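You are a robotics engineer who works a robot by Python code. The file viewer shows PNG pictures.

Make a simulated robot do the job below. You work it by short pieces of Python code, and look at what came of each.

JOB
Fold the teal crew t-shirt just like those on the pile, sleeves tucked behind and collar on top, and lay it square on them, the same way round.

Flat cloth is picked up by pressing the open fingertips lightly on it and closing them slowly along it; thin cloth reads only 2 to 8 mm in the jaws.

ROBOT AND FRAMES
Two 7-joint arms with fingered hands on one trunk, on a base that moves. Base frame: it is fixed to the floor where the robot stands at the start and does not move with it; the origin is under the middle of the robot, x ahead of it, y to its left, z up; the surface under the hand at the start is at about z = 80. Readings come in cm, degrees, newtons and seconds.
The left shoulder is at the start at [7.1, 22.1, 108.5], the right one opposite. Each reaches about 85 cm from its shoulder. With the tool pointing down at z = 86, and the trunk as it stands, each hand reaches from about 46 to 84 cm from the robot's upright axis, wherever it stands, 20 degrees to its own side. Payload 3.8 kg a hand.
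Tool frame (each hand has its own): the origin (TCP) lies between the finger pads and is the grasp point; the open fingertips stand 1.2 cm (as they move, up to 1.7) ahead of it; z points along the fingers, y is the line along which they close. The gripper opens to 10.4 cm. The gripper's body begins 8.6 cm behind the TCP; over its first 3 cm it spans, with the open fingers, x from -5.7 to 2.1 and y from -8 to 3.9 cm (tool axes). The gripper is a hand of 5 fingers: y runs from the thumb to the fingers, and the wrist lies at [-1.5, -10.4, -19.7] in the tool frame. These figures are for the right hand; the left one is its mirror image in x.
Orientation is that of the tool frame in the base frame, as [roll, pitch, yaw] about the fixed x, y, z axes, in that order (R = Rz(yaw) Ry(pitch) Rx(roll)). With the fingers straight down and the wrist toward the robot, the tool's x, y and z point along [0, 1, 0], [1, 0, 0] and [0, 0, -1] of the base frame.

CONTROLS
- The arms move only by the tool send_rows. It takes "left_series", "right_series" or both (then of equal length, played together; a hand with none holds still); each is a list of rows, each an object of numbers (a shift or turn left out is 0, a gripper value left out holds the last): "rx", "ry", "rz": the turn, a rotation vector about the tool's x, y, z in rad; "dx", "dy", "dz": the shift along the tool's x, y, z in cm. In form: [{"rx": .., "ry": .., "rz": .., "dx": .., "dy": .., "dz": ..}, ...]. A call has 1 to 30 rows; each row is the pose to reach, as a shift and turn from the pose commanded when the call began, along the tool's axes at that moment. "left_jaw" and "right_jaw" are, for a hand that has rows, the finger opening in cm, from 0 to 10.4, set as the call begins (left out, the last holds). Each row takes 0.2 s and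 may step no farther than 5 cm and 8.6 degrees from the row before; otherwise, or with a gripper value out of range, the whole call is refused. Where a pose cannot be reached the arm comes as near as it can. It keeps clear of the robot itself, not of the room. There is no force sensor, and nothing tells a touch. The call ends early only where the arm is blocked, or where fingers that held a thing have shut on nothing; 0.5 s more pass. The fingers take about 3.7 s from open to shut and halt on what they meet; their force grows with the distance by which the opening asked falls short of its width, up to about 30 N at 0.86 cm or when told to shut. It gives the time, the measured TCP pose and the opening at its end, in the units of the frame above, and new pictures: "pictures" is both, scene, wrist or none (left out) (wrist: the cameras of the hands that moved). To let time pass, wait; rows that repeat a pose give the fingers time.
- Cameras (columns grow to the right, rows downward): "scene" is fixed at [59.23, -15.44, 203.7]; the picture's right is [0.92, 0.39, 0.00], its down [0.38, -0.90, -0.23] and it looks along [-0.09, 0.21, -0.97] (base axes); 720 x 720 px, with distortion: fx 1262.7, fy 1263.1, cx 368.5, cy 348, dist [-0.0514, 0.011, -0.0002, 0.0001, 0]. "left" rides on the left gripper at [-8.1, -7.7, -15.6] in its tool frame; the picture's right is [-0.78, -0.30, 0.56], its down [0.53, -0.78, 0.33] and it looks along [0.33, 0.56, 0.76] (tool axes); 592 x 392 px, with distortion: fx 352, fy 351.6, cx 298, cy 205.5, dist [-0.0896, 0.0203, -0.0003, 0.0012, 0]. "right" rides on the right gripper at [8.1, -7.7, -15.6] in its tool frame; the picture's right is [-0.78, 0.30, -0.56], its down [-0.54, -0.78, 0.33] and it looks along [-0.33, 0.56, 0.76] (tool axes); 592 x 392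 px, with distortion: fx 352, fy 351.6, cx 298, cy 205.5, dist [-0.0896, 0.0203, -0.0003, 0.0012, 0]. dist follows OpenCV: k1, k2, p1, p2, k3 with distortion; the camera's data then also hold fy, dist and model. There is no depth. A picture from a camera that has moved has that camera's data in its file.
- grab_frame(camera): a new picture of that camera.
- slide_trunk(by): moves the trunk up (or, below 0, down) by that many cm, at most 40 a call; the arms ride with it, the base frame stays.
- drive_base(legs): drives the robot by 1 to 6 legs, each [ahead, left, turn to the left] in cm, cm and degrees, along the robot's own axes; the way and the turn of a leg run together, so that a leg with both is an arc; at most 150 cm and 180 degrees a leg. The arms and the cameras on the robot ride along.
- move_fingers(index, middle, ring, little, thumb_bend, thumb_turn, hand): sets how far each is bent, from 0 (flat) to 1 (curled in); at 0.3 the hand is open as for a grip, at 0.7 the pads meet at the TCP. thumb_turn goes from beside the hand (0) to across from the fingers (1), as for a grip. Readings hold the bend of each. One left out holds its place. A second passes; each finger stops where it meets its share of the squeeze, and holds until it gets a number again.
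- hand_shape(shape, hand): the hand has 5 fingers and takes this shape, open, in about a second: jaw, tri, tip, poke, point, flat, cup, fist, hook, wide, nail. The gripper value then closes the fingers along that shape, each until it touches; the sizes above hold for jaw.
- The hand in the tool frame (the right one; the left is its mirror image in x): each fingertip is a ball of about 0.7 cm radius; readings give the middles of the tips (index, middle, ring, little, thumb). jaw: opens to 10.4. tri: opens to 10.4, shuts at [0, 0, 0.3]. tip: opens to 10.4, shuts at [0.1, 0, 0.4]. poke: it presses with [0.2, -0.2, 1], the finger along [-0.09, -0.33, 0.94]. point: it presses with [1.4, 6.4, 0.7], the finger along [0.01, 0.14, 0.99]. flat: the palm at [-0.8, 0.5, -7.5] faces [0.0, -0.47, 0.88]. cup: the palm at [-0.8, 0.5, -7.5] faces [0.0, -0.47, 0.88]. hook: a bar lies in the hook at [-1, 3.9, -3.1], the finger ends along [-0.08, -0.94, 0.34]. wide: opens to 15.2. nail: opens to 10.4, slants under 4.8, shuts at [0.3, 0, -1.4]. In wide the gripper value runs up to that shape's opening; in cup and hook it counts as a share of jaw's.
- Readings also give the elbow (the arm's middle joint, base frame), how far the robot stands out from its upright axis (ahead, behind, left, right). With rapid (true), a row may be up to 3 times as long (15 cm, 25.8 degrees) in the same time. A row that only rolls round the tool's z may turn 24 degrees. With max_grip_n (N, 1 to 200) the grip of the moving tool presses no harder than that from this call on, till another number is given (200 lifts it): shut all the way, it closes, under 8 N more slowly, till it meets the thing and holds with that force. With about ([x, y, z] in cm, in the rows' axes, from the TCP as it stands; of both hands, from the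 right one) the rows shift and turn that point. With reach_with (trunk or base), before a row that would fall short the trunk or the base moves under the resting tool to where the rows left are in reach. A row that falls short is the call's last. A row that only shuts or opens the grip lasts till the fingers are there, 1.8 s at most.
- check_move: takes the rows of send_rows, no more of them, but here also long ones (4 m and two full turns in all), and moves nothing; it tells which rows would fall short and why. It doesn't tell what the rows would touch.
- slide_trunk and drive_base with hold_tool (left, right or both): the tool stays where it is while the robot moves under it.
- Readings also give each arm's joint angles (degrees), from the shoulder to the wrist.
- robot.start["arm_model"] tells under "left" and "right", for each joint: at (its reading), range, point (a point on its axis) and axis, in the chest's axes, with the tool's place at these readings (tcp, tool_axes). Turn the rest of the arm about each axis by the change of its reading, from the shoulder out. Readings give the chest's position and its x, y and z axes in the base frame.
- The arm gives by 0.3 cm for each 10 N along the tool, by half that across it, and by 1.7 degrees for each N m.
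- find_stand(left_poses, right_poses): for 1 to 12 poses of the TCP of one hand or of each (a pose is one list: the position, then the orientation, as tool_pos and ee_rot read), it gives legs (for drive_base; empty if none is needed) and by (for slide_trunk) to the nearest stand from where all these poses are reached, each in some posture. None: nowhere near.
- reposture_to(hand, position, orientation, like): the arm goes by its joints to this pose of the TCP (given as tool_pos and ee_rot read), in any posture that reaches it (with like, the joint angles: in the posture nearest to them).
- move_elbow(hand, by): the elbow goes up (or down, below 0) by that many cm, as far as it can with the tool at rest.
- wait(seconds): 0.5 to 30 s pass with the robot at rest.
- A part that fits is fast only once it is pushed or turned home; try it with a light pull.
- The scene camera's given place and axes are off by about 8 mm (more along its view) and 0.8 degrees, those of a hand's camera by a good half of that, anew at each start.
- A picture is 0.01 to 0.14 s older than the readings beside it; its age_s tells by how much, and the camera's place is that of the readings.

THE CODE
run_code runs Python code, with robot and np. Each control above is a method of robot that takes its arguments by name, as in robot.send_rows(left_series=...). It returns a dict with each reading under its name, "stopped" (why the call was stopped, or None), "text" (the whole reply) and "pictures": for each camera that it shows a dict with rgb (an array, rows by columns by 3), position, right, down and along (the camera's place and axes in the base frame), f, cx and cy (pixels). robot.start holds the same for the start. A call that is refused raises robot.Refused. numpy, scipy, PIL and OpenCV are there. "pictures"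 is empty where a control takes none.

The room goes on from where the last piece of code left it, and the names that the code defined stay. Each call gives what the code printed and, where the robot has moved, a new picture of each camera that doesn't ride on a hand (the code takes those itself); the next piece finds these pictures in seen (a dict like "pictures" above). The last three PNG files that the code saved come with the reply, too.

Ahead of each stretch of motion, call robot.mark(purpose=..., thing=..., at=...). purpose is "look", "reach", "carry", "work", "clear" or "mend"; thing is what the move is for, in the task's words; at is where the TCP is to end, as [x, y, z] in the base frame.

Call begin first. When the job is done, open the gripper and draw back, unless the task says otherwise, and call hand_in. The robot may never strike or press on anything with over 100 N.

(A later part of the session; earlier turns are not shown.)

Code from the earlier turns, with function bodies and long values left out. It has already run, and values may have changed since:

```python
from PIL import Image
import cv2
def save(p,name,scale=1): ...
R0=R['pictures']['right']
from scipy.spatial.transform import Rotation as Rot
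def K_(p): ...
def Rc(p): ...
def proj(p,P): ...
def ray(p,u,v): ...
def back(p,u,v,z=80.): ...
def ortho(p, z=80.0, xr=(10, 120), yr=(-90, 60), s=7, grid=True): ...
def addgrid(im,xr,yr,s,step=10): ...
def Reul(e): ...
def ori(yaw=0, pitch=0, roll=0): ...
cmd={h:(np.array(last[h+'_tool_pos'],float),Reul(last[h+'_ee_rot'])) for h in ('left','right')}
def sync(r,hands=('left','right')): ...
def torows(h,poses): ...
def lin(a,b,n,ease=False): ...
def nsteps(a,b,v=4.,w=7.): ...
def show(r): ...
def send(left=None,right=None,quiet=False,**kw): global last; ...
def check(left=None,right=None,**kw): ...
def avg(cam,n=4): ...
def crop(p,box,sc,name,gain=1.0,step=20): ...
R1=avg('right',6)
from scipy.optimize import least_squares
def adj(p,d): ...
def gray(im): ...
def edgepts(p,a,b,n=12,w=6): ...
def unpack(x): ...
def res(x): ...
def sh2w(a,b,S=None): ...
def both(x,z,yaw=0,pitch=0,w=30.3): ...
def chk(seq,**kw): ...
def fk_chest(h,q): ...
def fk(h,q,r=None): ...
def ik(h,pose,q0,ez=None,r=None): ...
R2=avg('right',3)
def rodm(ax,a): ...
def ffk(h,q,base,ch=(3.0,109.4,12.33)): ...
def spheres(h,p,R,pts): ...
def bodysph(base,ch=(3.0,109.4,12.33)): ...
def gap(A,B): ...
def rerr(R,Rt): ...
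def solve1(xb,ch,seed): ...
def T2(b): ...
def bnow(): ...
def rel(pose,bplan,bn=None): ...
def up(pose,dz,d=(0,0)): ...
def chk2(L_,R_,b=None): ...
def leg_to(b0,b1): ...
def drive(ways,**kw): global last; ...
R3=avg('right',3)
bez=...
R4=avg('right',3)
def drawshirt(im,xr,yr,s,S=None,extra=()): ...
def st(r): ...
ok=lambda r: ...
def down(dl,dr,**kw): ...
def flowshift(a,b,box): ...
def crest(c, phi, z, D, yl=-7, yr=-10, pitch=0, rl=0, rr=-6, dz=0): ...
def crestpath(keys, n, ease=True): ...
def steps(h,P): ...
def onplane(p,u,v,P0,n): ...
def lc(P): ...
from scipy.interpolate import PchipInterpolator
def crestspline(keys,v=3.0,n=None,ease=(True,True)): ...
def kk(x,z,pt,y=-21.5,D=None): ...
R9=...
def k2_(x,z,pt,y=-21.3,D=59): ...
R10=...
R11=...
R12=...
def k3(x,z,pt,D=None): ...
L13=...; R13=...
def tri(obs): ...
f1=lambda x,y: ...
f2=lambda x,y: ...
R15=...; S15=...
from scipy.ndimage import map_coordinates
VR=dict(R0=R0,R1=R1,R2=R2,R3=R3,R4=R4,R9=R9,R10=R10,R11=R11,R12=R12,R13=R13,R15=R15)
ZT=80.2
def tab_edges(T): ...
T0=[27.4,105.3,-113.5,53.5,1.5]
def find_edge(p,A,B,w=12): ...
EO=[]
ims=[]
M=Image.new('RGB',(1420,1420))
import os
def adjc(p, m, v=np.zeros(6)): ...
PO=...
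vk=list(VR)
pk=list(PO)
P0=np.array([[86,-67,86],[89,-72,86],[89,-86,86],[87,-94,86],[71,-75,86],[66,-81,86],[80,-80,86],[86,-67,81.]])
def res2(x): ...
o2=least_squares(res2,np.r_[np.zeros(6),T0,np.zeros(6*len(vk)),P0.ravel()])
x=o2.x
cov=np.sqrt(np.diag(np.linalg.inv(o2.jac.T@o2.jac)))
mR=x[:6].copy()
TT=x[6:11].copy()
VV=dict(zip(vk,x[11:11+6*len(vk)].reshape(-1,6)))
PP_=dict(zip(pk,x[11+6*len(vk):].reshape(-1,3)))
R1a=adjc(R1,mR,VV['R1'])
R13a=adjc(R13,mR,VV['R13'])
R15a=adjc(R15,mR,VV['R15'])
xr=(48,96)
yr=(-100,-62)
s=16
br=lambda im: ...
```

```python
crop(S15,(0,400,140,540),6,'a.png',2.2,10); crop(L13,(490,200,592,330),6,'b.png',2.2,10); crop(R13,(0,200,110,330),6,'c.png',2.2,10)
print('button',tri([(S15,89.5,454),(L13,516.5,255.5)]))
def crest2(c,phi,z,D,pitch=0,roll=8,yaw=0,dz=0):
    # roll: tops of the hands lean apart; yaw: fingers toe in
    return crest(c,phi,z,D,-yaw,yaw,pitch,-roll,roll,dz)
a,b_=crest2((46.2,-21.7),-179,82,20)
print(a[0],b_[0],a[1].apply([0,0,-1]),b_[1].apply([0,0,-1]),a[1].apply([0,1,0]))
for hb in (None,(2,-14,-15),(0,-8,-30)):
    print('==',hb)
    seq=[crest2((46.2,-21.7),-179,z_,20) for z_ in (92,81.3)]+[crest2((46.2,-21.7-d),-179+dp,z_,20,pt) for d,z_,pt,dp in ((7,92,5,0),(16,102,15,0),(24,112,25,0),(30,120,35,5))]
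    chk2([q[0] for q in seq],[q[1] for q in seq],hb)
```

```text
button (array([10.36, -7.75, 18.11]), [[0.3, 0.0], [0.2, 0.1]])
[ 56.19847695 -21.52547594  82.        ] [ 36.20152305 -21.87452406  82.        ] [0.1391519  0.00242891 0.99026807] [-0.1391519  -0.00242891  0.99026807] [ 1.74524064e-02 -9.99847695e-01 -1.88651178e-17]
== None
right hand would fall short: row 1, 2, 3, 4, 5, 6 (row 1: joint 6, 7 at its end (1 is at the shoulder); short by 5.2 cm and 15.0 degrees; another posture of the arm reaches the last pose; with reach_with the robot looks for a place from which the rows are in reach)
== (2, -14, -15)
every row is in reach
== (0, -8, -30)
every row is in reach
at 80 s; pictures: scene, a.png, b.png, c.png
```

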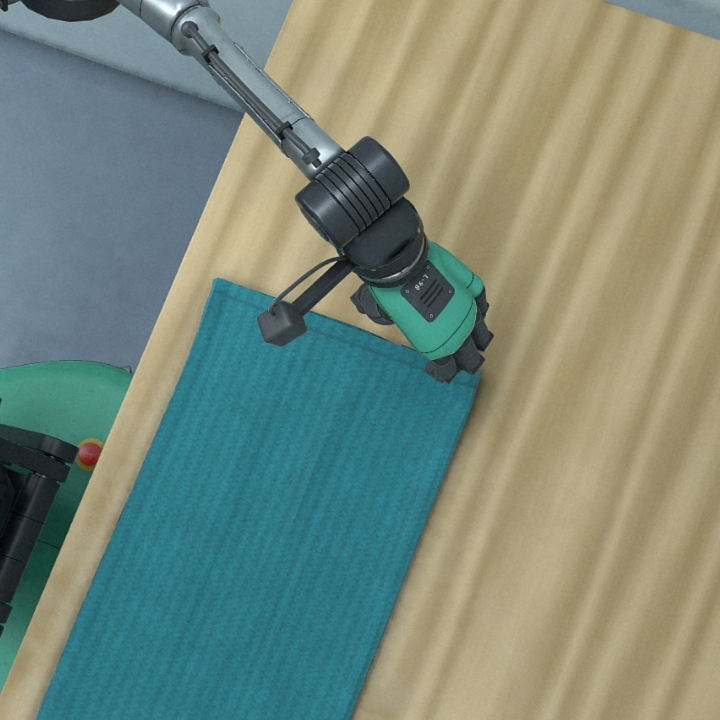

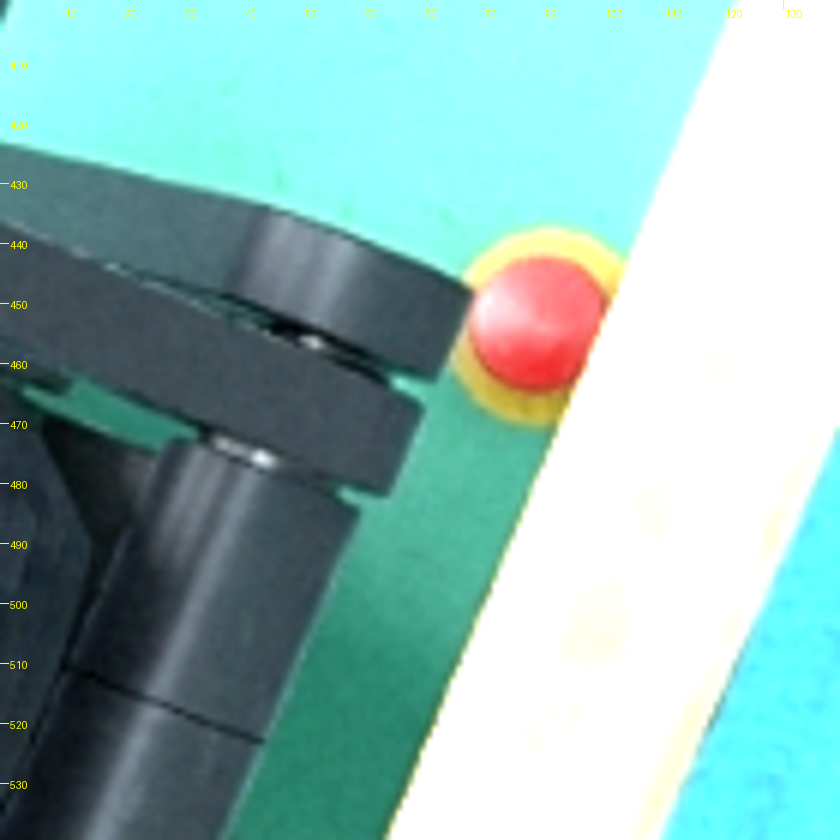

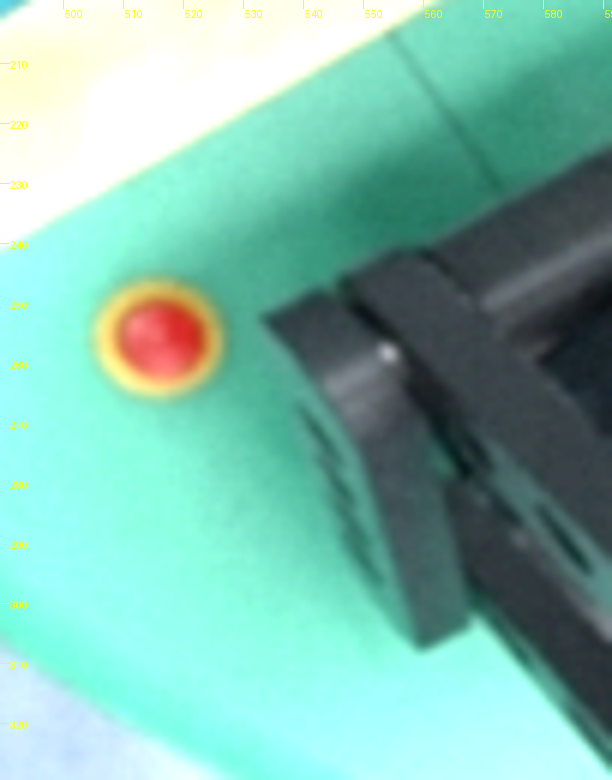

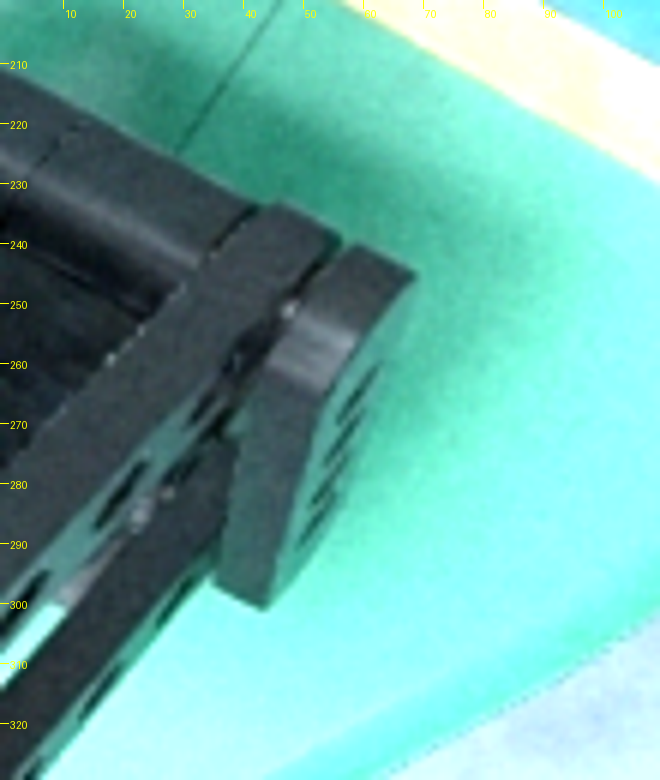

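```python
print('knee',tri([(S15,78,448),(L13,533,252)]))
# right wall: corner line in R1 / R10 / R0, R2
for nm,p,pts in (('R1',R1a,[(308,14),(316,2)]),('R10',adjc(R10,mR,VV['R10']),[(540,171),(590,153)]),('R9',adjc(R9,mR,VV['R9']),[(425,142),(565,2)]),('R2',adjc(R2,mR,VV['R2']),[(574,244),(590,240)])):
    print(nm,[onplane(p,u,v,np.array([110.5,0,0]),np.array([1.,0,0])).round(1) for u,v in pts])
# corner as the meeting of two vertical planes
def hline(p,pts):
    d=np.mean([ray(p,u,v)[:2]/np.linalg.norm(ray(p,u,v)[:2]) for u,v in pts],0); return np.array(p['position'][:2]),d
ls=[hline(R1a,[(308,14),(316,2)]),hline(adjc(R2,mR,VV['R2']),[(574,244),(590,240)]),hline(adjc(R9,mR,VV['R9']),[(425,142),(565,2)]),hline(adjc(R0,mR,VV['R0']),[(555,223),(590,214)])]
A=sum(np.eye(2)-np.outer(d,d)/(d@d) for o_,d in ls); bb=sum((np.eye(2)-np.outer(d,d)/(d@d))@o_ for o_,d in ls); print('wall corner',np.linalg.solve(A,bb))
for bp in ((14,-56,-12),(15,-55,-14),(16,-54,-16),(16,-56,-10)):
    print('==',bp)
    seq=[crest2((x_,-81.3),-89.3,z_,20,pt) for x_,z_,pt in ((72,126,35),(91,121,55),(91,115,52),(80,106,45),(65,96,36),(56,88.3,30))]
    chk2([q[0] for q in seq],[q[1] for q in seq],bp)
```

```text
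knee (array([15.31, -8.74, 43.72]), [[-0.1, -0.0], [-0.0, -0.0]])
R1 [array([ 110.5, -115.2,   78. ]), array([ 110.5, -114.7,   82.2])]
R10 [array([ 110.5, -114.3,   80.2]), array([ 110.5, -114.2,   91.6])]
R9 [array([ 110.5, -114.9,   96. ]), array([ 110.5, -114.2,  147.5])]
R2 [array([ 110.5, -114.6,   87.4]), array([ 110.5, -114.5,   91.4])]
wall corner [ 110.88298367 -115.05663177]
== (14, -56, -12)
every row is in reach
== (15, -55, -14)
every row is in reach
== (16, -54, -16)
every row is in reach
== (16, -56, -10)
every row is in reach
at 80 s; pictures: scene
```

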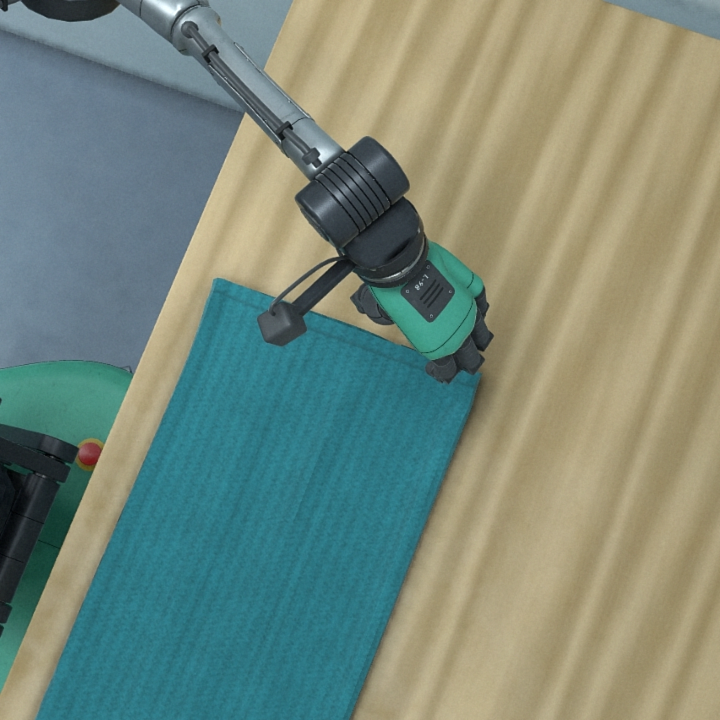

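```python
robot.mark(purpose='reach',thing='the teal crew t-shirt (cross fold at mid length)',at=[36.3,-21.9,81.6])
bp=(1,-10,-25)
seq=[crest2((46.2,-21.7),-179,z_,20) for z_ in (92,81.3)]+[crest2((46.2,-21.7-d),-179+dp,z_,20,pt) for d,z_,pt,dp in ((7,92,5,0),(16,102,15,0),(24,112,25,0),(30,120,35,5))]
if ok(chk2([q[0] for q in seq],[q[1] for q in seq],bp)):
    r=drive([bp])
    G=crest2((46.2,-21.7),-179,88,20)
    n=17
    aL=bez(cmd['left'],[60,-17,101],G[0],n); aR=bez(cmd['right'],[31,-33,99],G[1],n)
    print(steps('left',aL),steps('right',aR), min(np.linalg.norm(a[0]-b[0]) for a,b in zip(aL,aR)))
    chk2(aL,aR)
```

```text
every row is in reach
legs [[-6.0, 10.8, -26.5]]
stopped None
time_s 81.9
left_tool_pos [56.87, -4.25, 100.04]
left_ee_rot [-168.1, 0.0, 48.1]
left_gripper_width 6.45
left_joint angles [36.9, 58.3, -32.5, 105.0, 60.9, -78.2, 13.4]
left_elbow [32.7, 26.0, 115.5]
right_tool_pos [28.92, -55.53, 99.97]
right_ee_rot [-158.1, -0.1, 63.6]
right_gripper_width 6.45
right_joint angles [41.5, 60.8, -38.6, 107.4, 61.4, -88.5, 34.9]
right_elbow [-6.3, -58.2, 117.0]
robot x, y, heading [0.83, -10.2, -24.9]
trunk travel left (down, up) [-34.9, 10.7]
chest position [-0.97, -9.23, 127.85]
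(np.float64(1.57), np.float64(3.55)) (np.float64(2.74), np.float64(4.98)) 20.000000000000007
every row is in reach
at 82 s; pictures: scene
```

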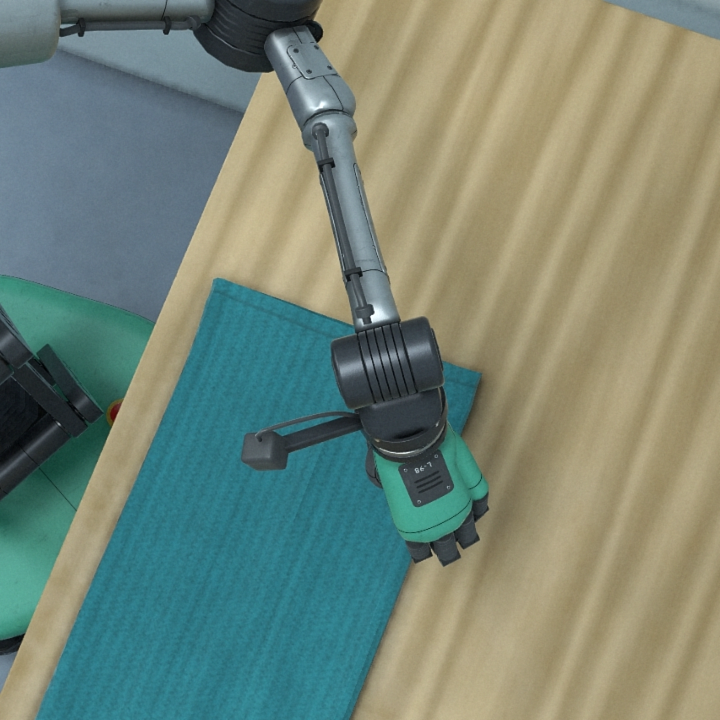

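```python
R16=avg('right',3); save(R16,'c.png',2)
G=crest2((46.2,-21.7),-179,85,20,0.5)
aL=bez(cmd['left'],[57.5,-21,101],G[0],16); aR=bez(cmd['right'],[34,-22.5,100],G[1],16)
aL+=[up(G[0],-1.6),up(G[0],-2.6),up(G[0],-3.1)]; aR+=[up(G[1],-1.6),up(G[1],-2.6),up(G[1],-3.1)]
print(steps('left',aL),steps('right',aR), min(np.linalg.norm(a[0]-b[0]) for a,b in zip(aL,aR)))
if ok(chk2(aL,aR)):
    r=send(aL,aR,quiet=True,left_jaw=5.8,right_jaw=5.8); st(r); print(r['left_joint angles'],r['right_joint angles'])
    L17=avg('left',2); R17=avg('right',2); save(L17,'l.png',2); save(R17,'r.png',2)
```

```text
(np.float64(1.84), np.float64(3.77)) (np.float64(3.59), np.float64(5.29)) 20.000000000000007
every row is in reach
left dev [ 0.   -0.03  0.05] rot [ 0.   0.1 -0. ] z 81.95 w 5.79 [[-0.61, 3.67, 0.33], [1.14, 3.64, 0.41], [2.82, 3.6, 0.03], [4.29, 3.87, -1.3], [0.05, -3.67, 0.31]]
right dev [ 0.01 -0.08  0.02] rot [0.  0.1 0.1] z 81.92 w 5.73 [[0.55, 3.63, 0.42], [-1.14, 3.62, 0.34], [-2.77, 3.77, -0.03], [-4.2, 3.81, -1.28], [0.08, -3.6, 0.25]]
[45.1, 20.9, -41.4, 50.7, 77.5, -63.9, -58.1] [49.4, 1.6, -92.5, 82.2, 22.1, -110.2, 148.4]
at 86 s; pictures: scene, c.png, l.png, r.png
```

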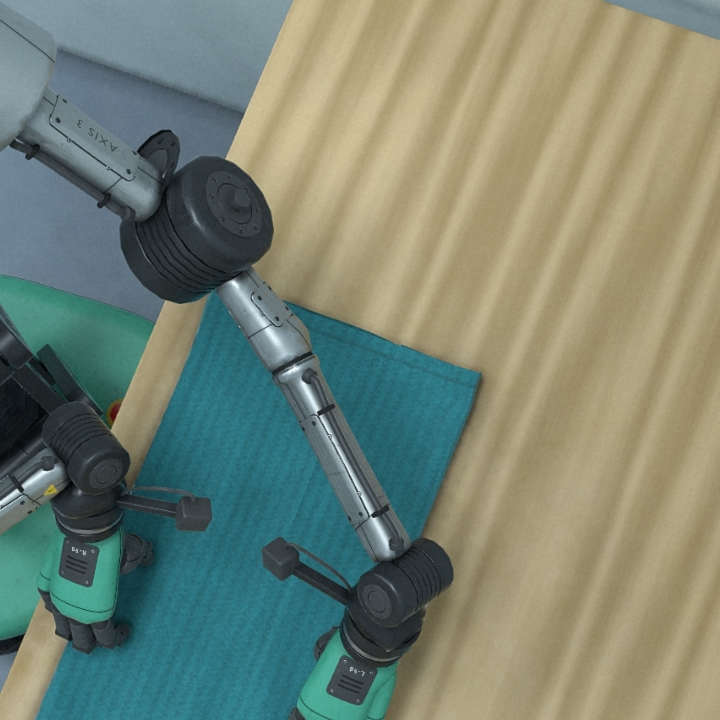

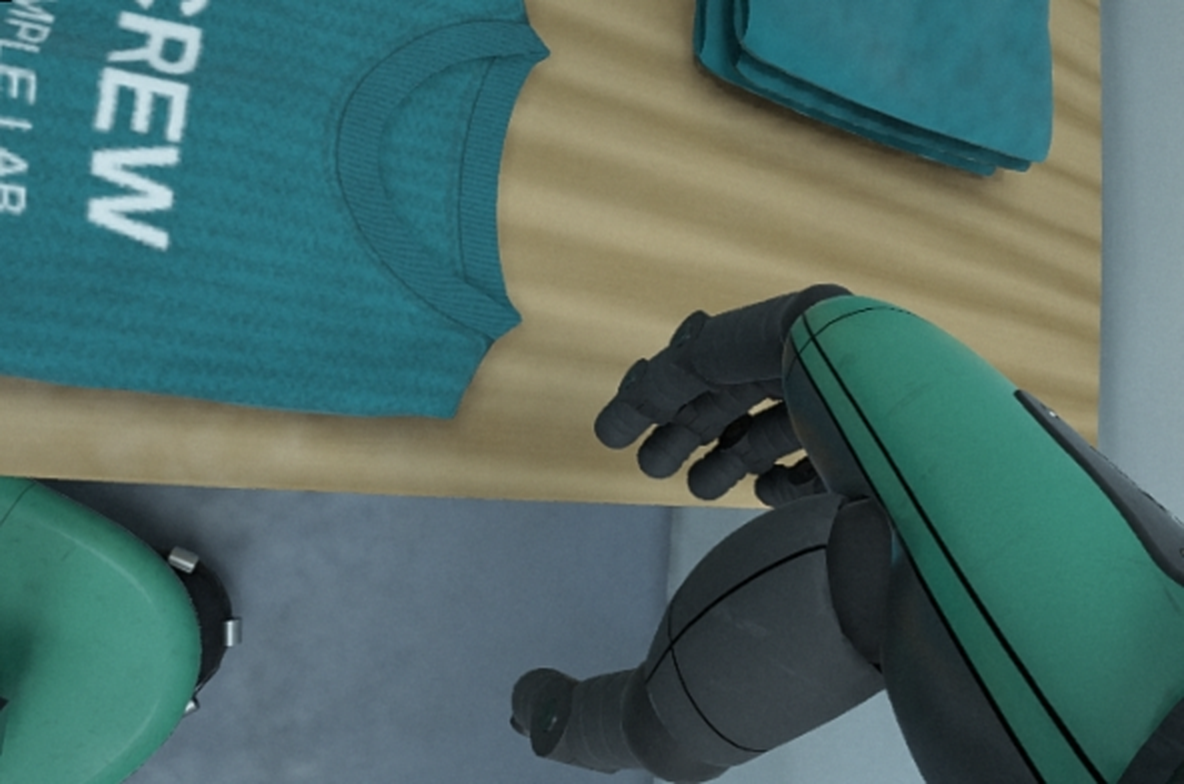

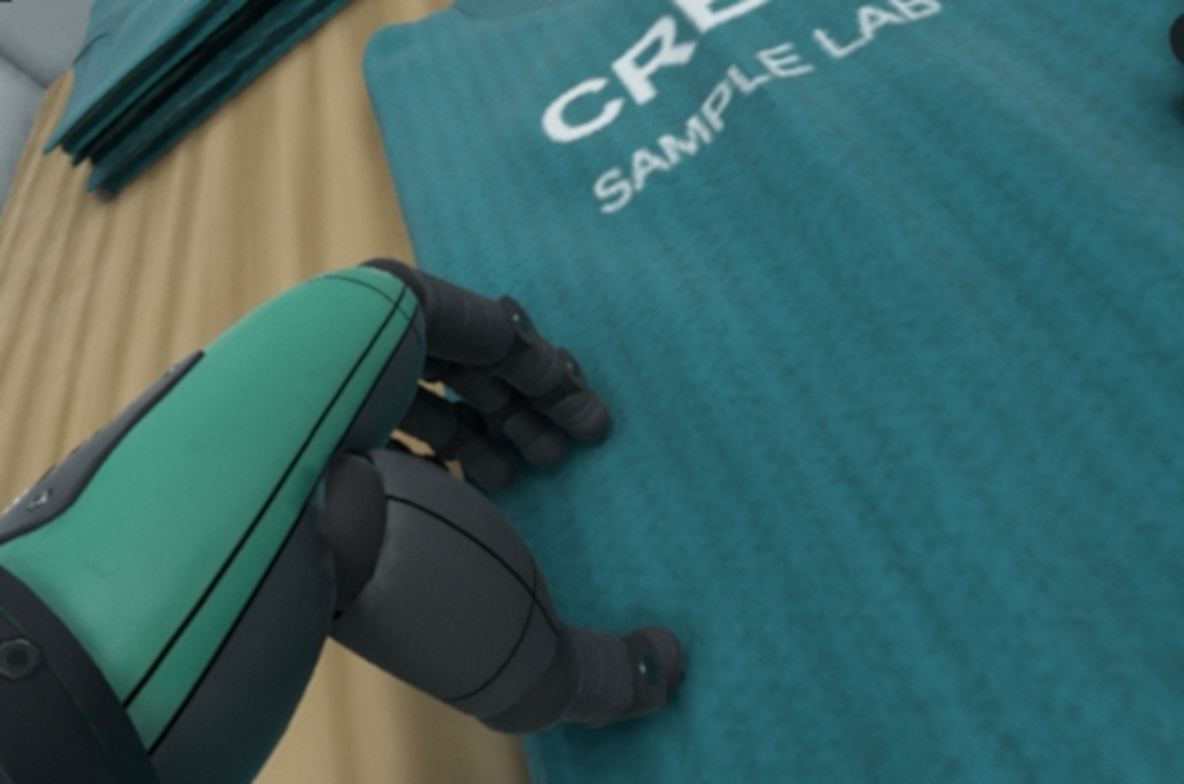

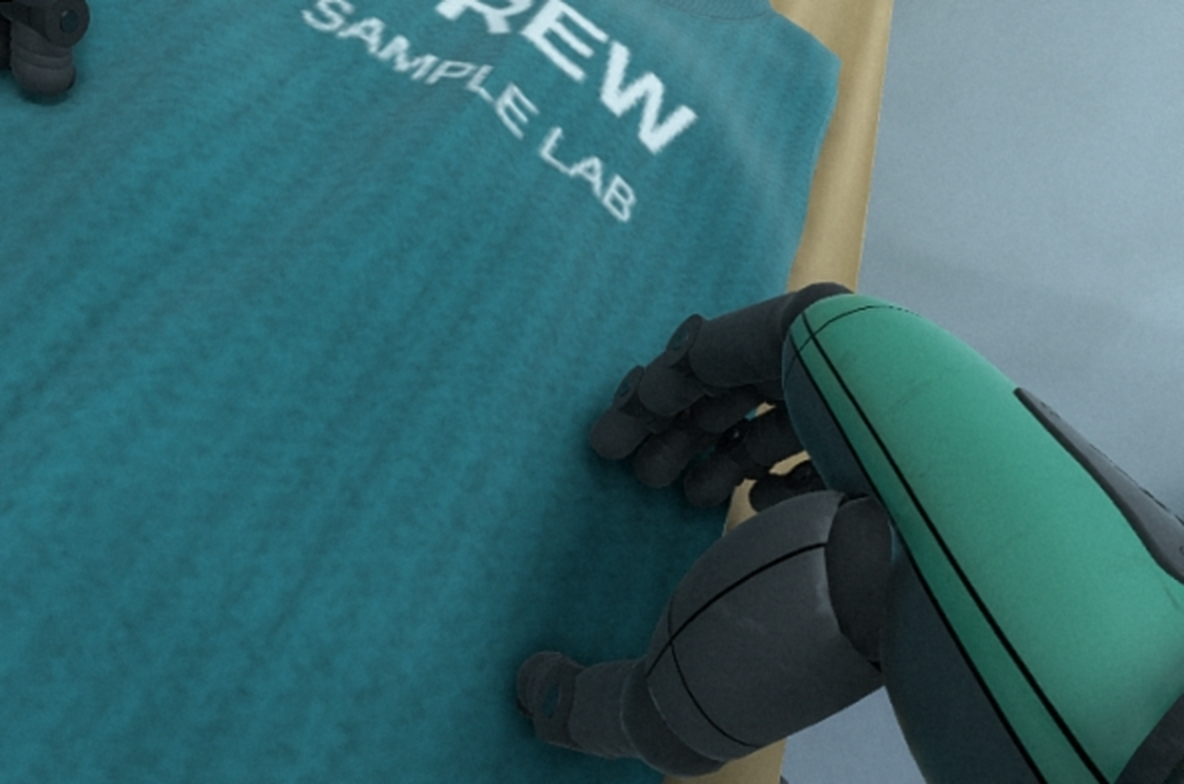

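```python
r=down(0.5,0.5); st(r)
dl=r['left_tool_pos'][2]-cmd['left'][0][2]; dr=r['right_tool_pos'][2]-cmd['right'][0][2]
if min(dl,dr)<0.24:
    r=down(max(0,0.36-dl) if dl>0.08 else 0.45,max(0,0.36-dr) if dr>0.08 else 0.45); st(r)
```

```text
left dev [-0.01 -0.1   0.4 ] rot [-0.2 -0.1 -0. ] z 81.8 w 5.82 [[-0.61, 3.67, 0.33], [1.14, 3.64, 0.41], [2.81, 3.54, 0.01], [4.29, 3.87, -1.3], [0.05, -3.67, 0.31]]
right dev [-0.01 -0.06  0.29] rot [-0.3 -0.   0.1] z 81.69 w 5.76 [[0.55, 3.63, 0.42], [-1.14, 3.62, 0.34], [-2.77, 3.77, -0.03], [-4.2, 3.81, -1.28], [0.08, -3.6, 0.25]]
at 87 s; pictures: scene
```

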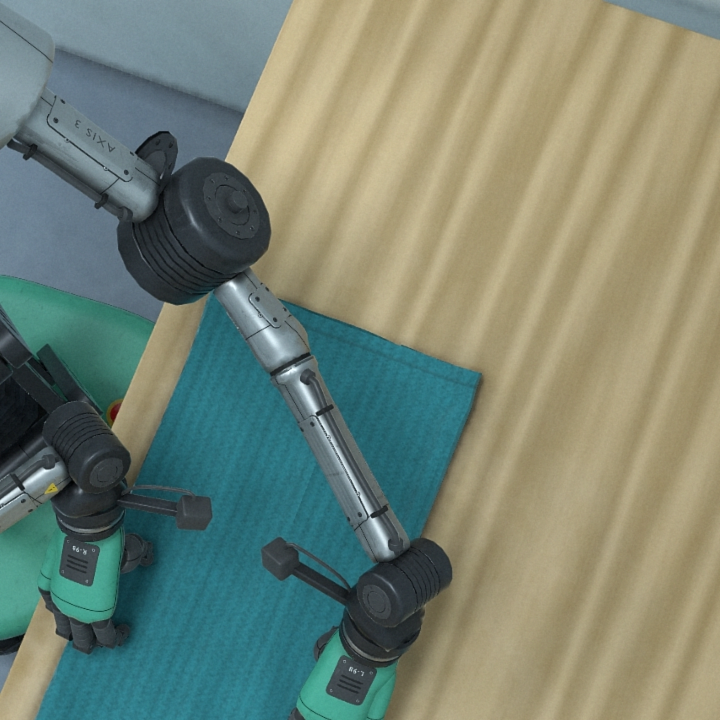

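```python
G=crest2((46.2,-21.7),-179,81.4,20,2.2)
r=send([up(G[0],0.03)],[up(G[1],-0.07)],quiet=True); st(r)
```

```text
left dev [ 0.02 -0.05  0.42] rot [ 0.  -0.1 -0.1] z 81.85 w 5.82 [[-0.61, 3.67, 0.33], [1.14, 3.64, 0.41], [2.81, 3.54, 0.01], [4.29, 3.87, -1.3], [0.05, -3.67, 0.31]]
right dev [-0.02 -0.02  0.3 ] rot [0.  0.1 0.1] z 81.63 w 5.76 [[0.55, 3.63, 0.42], [-1.14, 3.62, 0.34], [-2.77, 3.77, -0.03], [-4.2, 3.81, -1.28], [0.08, -3.6, 0.25]]
at 88 s; pictures: scene
```

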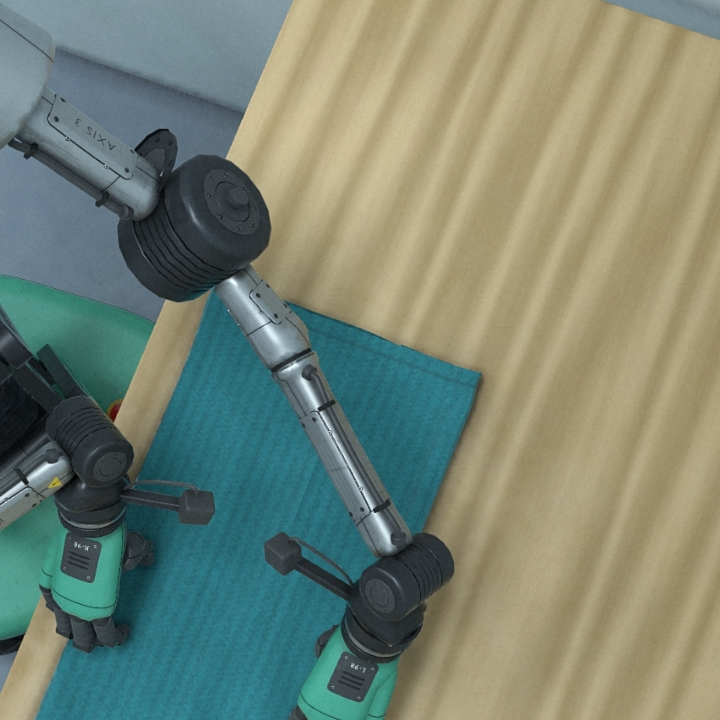

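```python
robot.mark(purpose='work',thing='the teal crew t-shirt: fold it in half, collar half outside',at=[36.3,-50,120])
r=send([cmd['left']],[cmd['right']],quiet=True,left_jaw=0,right_jaw=0); st(r); print(r['time_s'],r['left_bend'],r['right_bend'])
L18=avg('left',2); R18=avg('right',2); save(L18,'l.png',2); save(R18,'r.png',2)
```

```text
left dev [ 0.05 -0.07  0.5 ] rot [-0.2 -0.2 -0.1] z 81.93 w 0.0 [[-0.64, 0.2, 0.39], [1.01, 0.17, 0.43], [2.82, 0.14, 0.18], [4.33, 0.19, -1.24], [-0.08, -1.68, 0.26]]
right dev [-0.02  0.    0.29] rot [-0.1 -0.   0.2] z 81.62 w 0.0 [[0.57, 0.25, 0.42], [-1.07, 0.22, 0.24], [-2.81, 0.03, 0.01], [-4.13, 0.24, -1.21], [0.22, -1.4, 0.27]]
91.3 [0.7, 0.71, 0.71, 0.72, 0.64, 1.0] [0.69, 0.71, 0.71, 0.72, 0.65, 1.0]
at 92 s; pictures: scene, l.png, r.png
```

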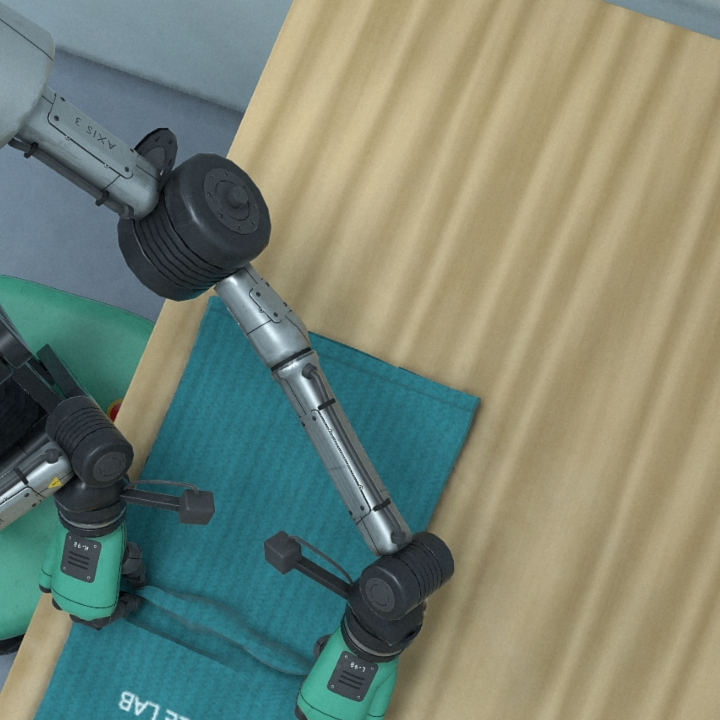

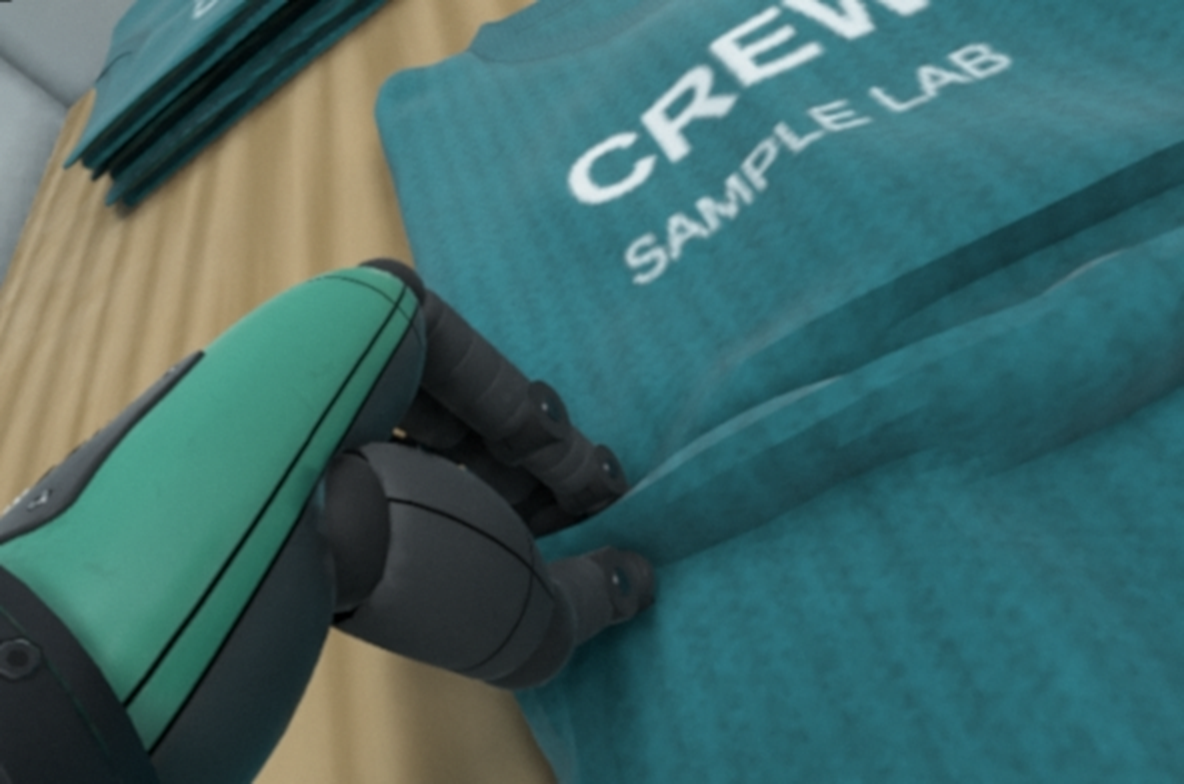

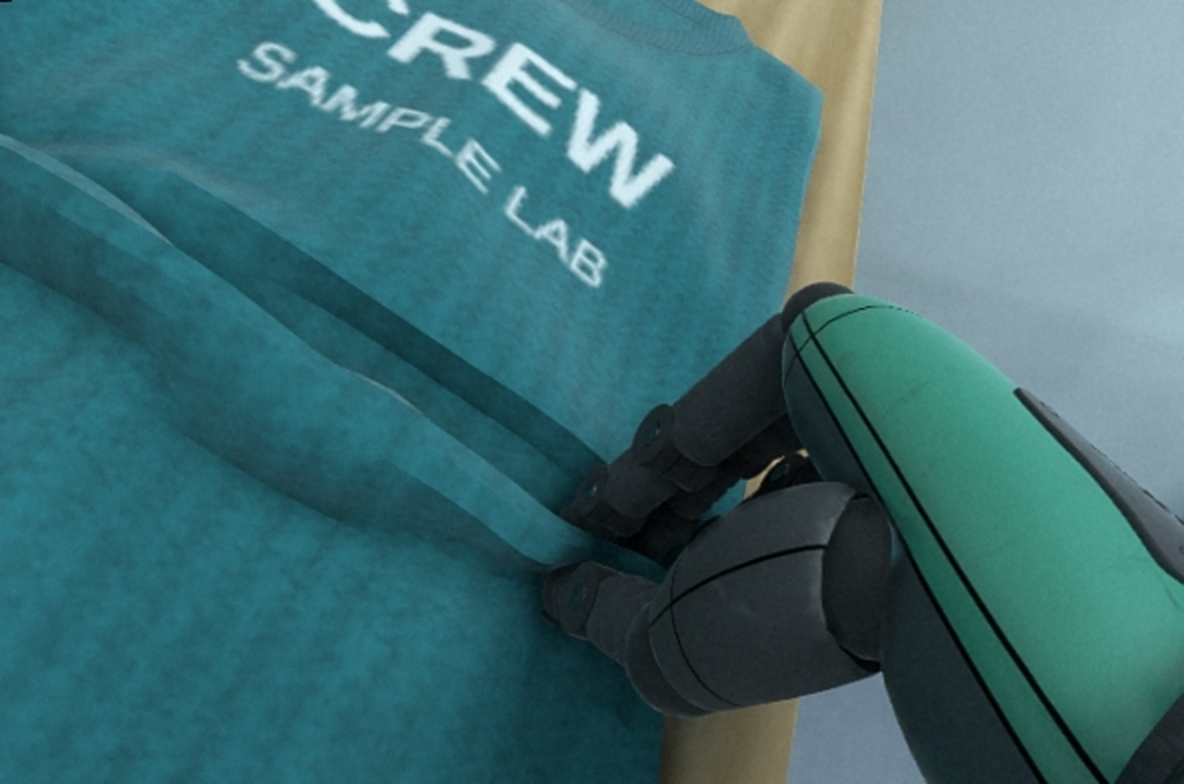

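```python
def spline2(keys,v=2.5,ease=(True,True),n=None):
    # keys: cx,cy,phi,z,D,pitch,roll,yaw,dz
    K=np.array(keys,float); d=np.r_[0,np.cumsum(np.sqrt((np.diff(K[:,[0,1,3]],axis=0)**2).sum(1)+(np.diff(K[:,5])*.3)**2+(np.diff(K[:,2])*.3)**2))]
    f=PchipInterpolator(d,K,axis=0); n=n or int(np.ceil(d[-1]/v))+1; w=np.ones(n)
    if ease[0]: w[0]=.45; w[1]=.8
    if ease[1]: w[-1]=.4; w[-2]=.7
    P=[crest2(k[:2],*k[2:]) for k in f(np.cumsum(w)/w.sum()*d[-1])]
    return [p[0] for p in P],[p[1] for p in P]
kq=lambda d,z,pt,dp=0,D=20.3:[46.2,-21.7-d,-179+dp,z,D,pt,8,0,0]
aL,aR=spline2([kq(0,81.4,2.2,0,20),kq(0.6,83.5,2.2),kq(2.5,86.5,3),kq(7.5,92.5,6),kq(11.5,97,9)],2.0)
print(len(aL),steps('left',aL),steps('right',aR))
if ok(chk2(aL,aR)):
    r=send(aL,aR,quiet=True); st(r); print(r['left_joint angles'],r['right_joint angles'])
    L19=avg('left',2); R19=avg('right',2); save(L19,'l.png',2); save(R19,'r.png',2)
```

```text
11 (np.float64(2.11), np.float64(1.03)) (np.float64(2.11), np.float64(1.03))
every row is in reach
left dev [-0.01 -0.02 -0.06] rot [ 0.2 -0.  -0.1] z 96.94 w 0.0 [[-0.6, 0.27, 0.43], [1.03, 0.24, 0.36], [2.82, 0.14, 0.18], [4.33, 0.19, -1.24], [-0.05, -1.51, 0.3]]
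right dev [-0.05 -0.07  0.02] rot [-0.1  0.1 -0.1] z 97.02 w 0.0 [[0.64, 0.42, 0.31], [-1.26, 0.26, 0.35], [-2.81, 0.03, 0.01], [-4.13, 0.24, -1.21], [0.18, -1.24, 0.3]]
[56.7, 13.7, -40.3, 54.8, 76.7, -67.8, -45.0] [84.2, 16.9, -105.0, 106.5, 52.2, -115.3, 155.7]
at 96 s; pictures: scene, l.png, r.png
```

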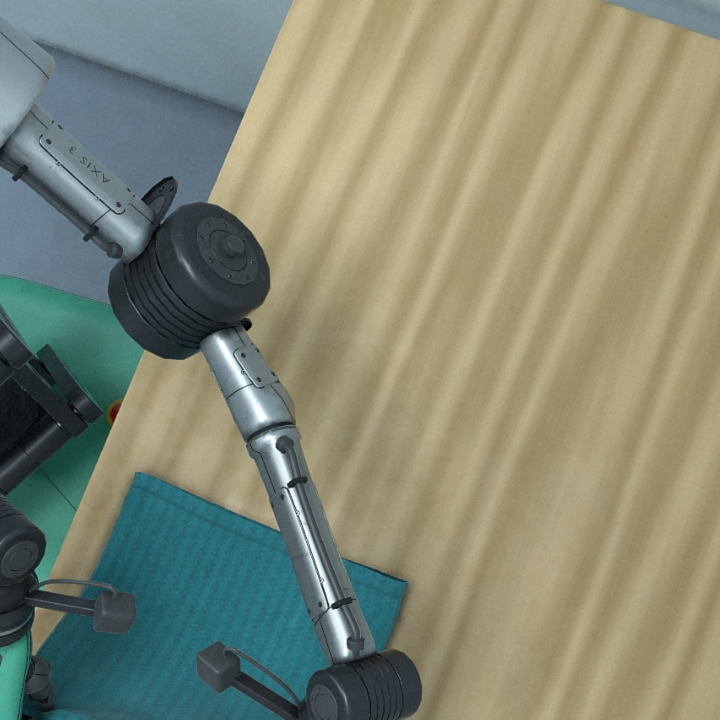

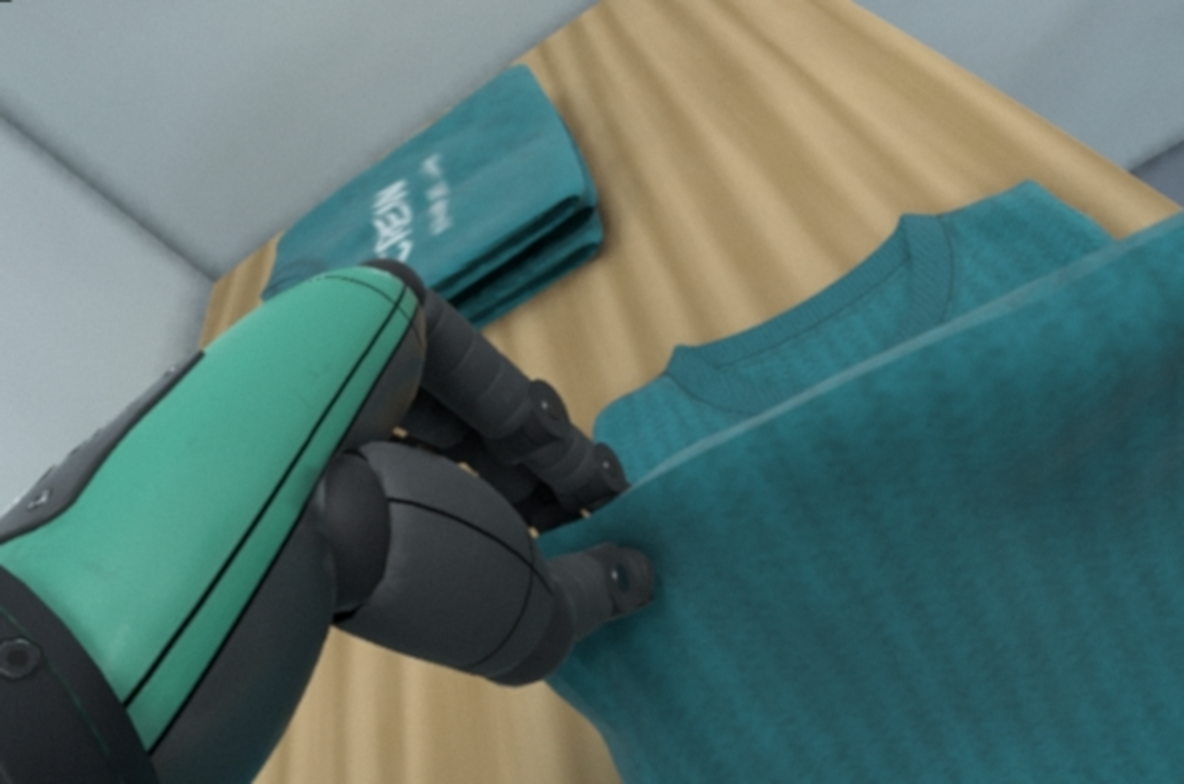

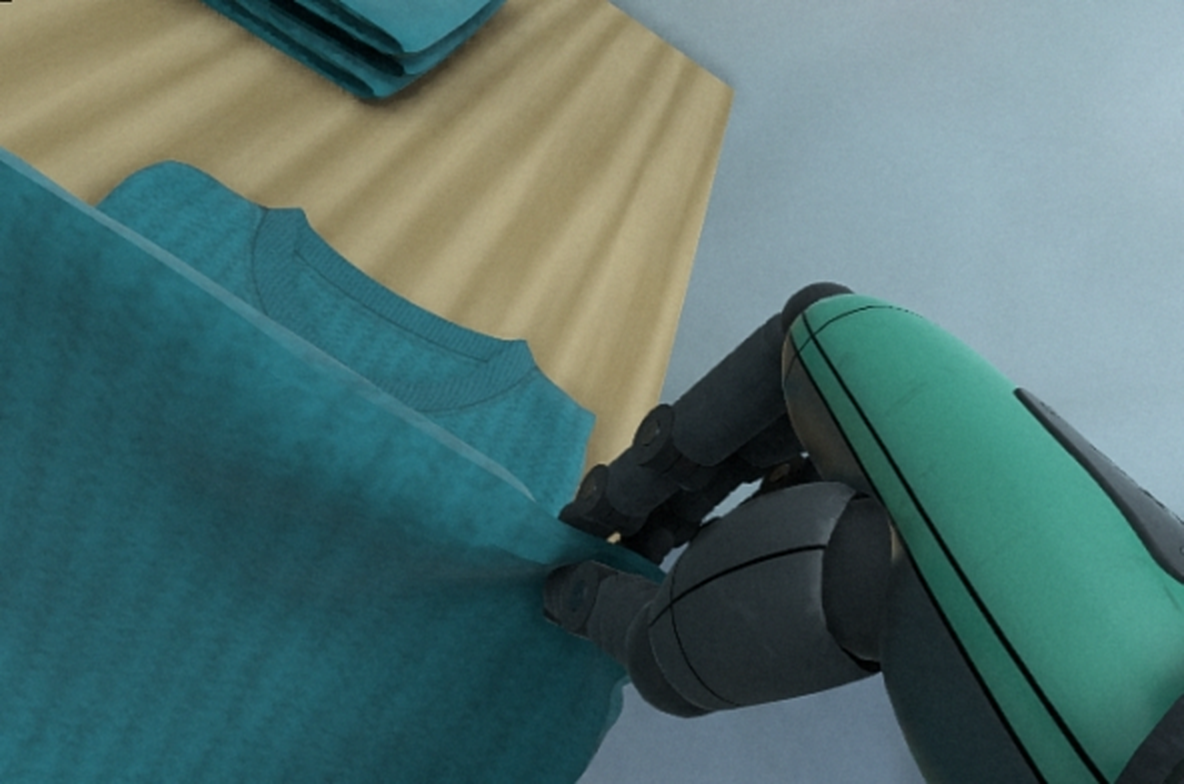

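```python
b=bnow(); print(b)
for pt1,pt2,dp1,dp2 in ((16,25,0,4),(22,32,0,4),(22,32,3,10)):
    keys=[kq(11.5,97,9),kq(19,105,pt1,dp1),kq(26.5,113,pt2,dp2),[47.5,-50,-179+dp2+12,120,20.3,pt2+5,8,0,0],[52,-44,-135,124,20.3,35,8,0,0],[55,-38,-115,124,20.3,35,8,0,0]]
    aL,aR=spline2(keys,2.4); print(len(aL),steps('left',aL),steps('right',aR)); r_=chk2(aL,aR)
```

```text
[  0.84 -10.21 -24.9 ]
23 (np.float64(2.62), np.float64(6.18)) (np.float64(2.68), np.float64(6.18))
every row is in reach
23 (np.float64(2.67), np.float64(6.22)) (np.float64(2.71), np.float64(6.22))
every row is in reach
23 (np.float64(2.7), np.float64(5.38)) (np.float64(2.61), np.float64(5.38))
every row is in reach
at 97 s; pictures: scene
```

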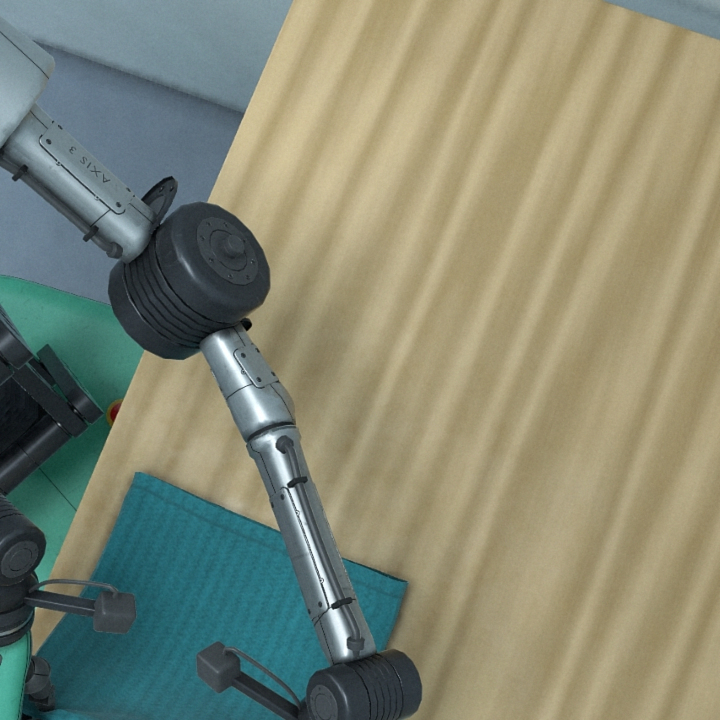

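```python
keys=[kq(11.5,97,9),kq(19,105,20,1),kq(26.5,113,28,4),[47,-50,-168,119.5,20.3,33,8,0,0],[49,-49.5,-140,123.5,20.3,35,8,0,0],[51.7,-47.8,-102.2,124.5,20.3,35,8,0,0]]
aL,aR=spline2(keys,n=30); print(len(aL),steps('left',aL),steps('right',aR))
if ok(chk2(aL,aR)):
    r=send(aL,aR,quiet=True); st(r); print(r['left_joint angles'],r['right_joint angles'],r['left_elbow'],r['right_elbow'])
    L20=avg('left',2); R20=avg('right',2); save(L20,'l.png',2); save(R20,'r.png',2)
```

```text
30 (np.float64(1.83), np.float64(6.16)) (np.float64(1.99), np.float64(6.16))
every row is in reach
left dev [ 0.07 -0.05 -0.01] rot [-0.2  0.  -0.1] z 124.49 w 0.0 [[-0.65, 0.26, 0.37], [1.22, 0.33, 0.55], [2.83, 0.24, 0.08], [4.33, 0.19, -1.24], [0.13, -1.33, 0.19]]
right dev [ 0.08 -0.03 -0.02] rot [ 0.  -0.2 -0.3] z 124.48 w 0.0 [[0.62, 0.53, 0.43], [-0.75, 0.3, 0.39], [-2.78, -0.02, 0.02], [-4.13, 0.24, -1.21], [0.48, -1.19, 0.32]]
[66.5, 6.2, -52.0, 96.5, -5.6, -91.4, 61.3] [125.7, 59.9, -122.3, 97.5, 62.8, -18.5, 52.5] [36.99, -1.6, 116.91] [-3.41, -59.01, 135.81]
at 105 s; pictures: scene, l.png, r.png
```

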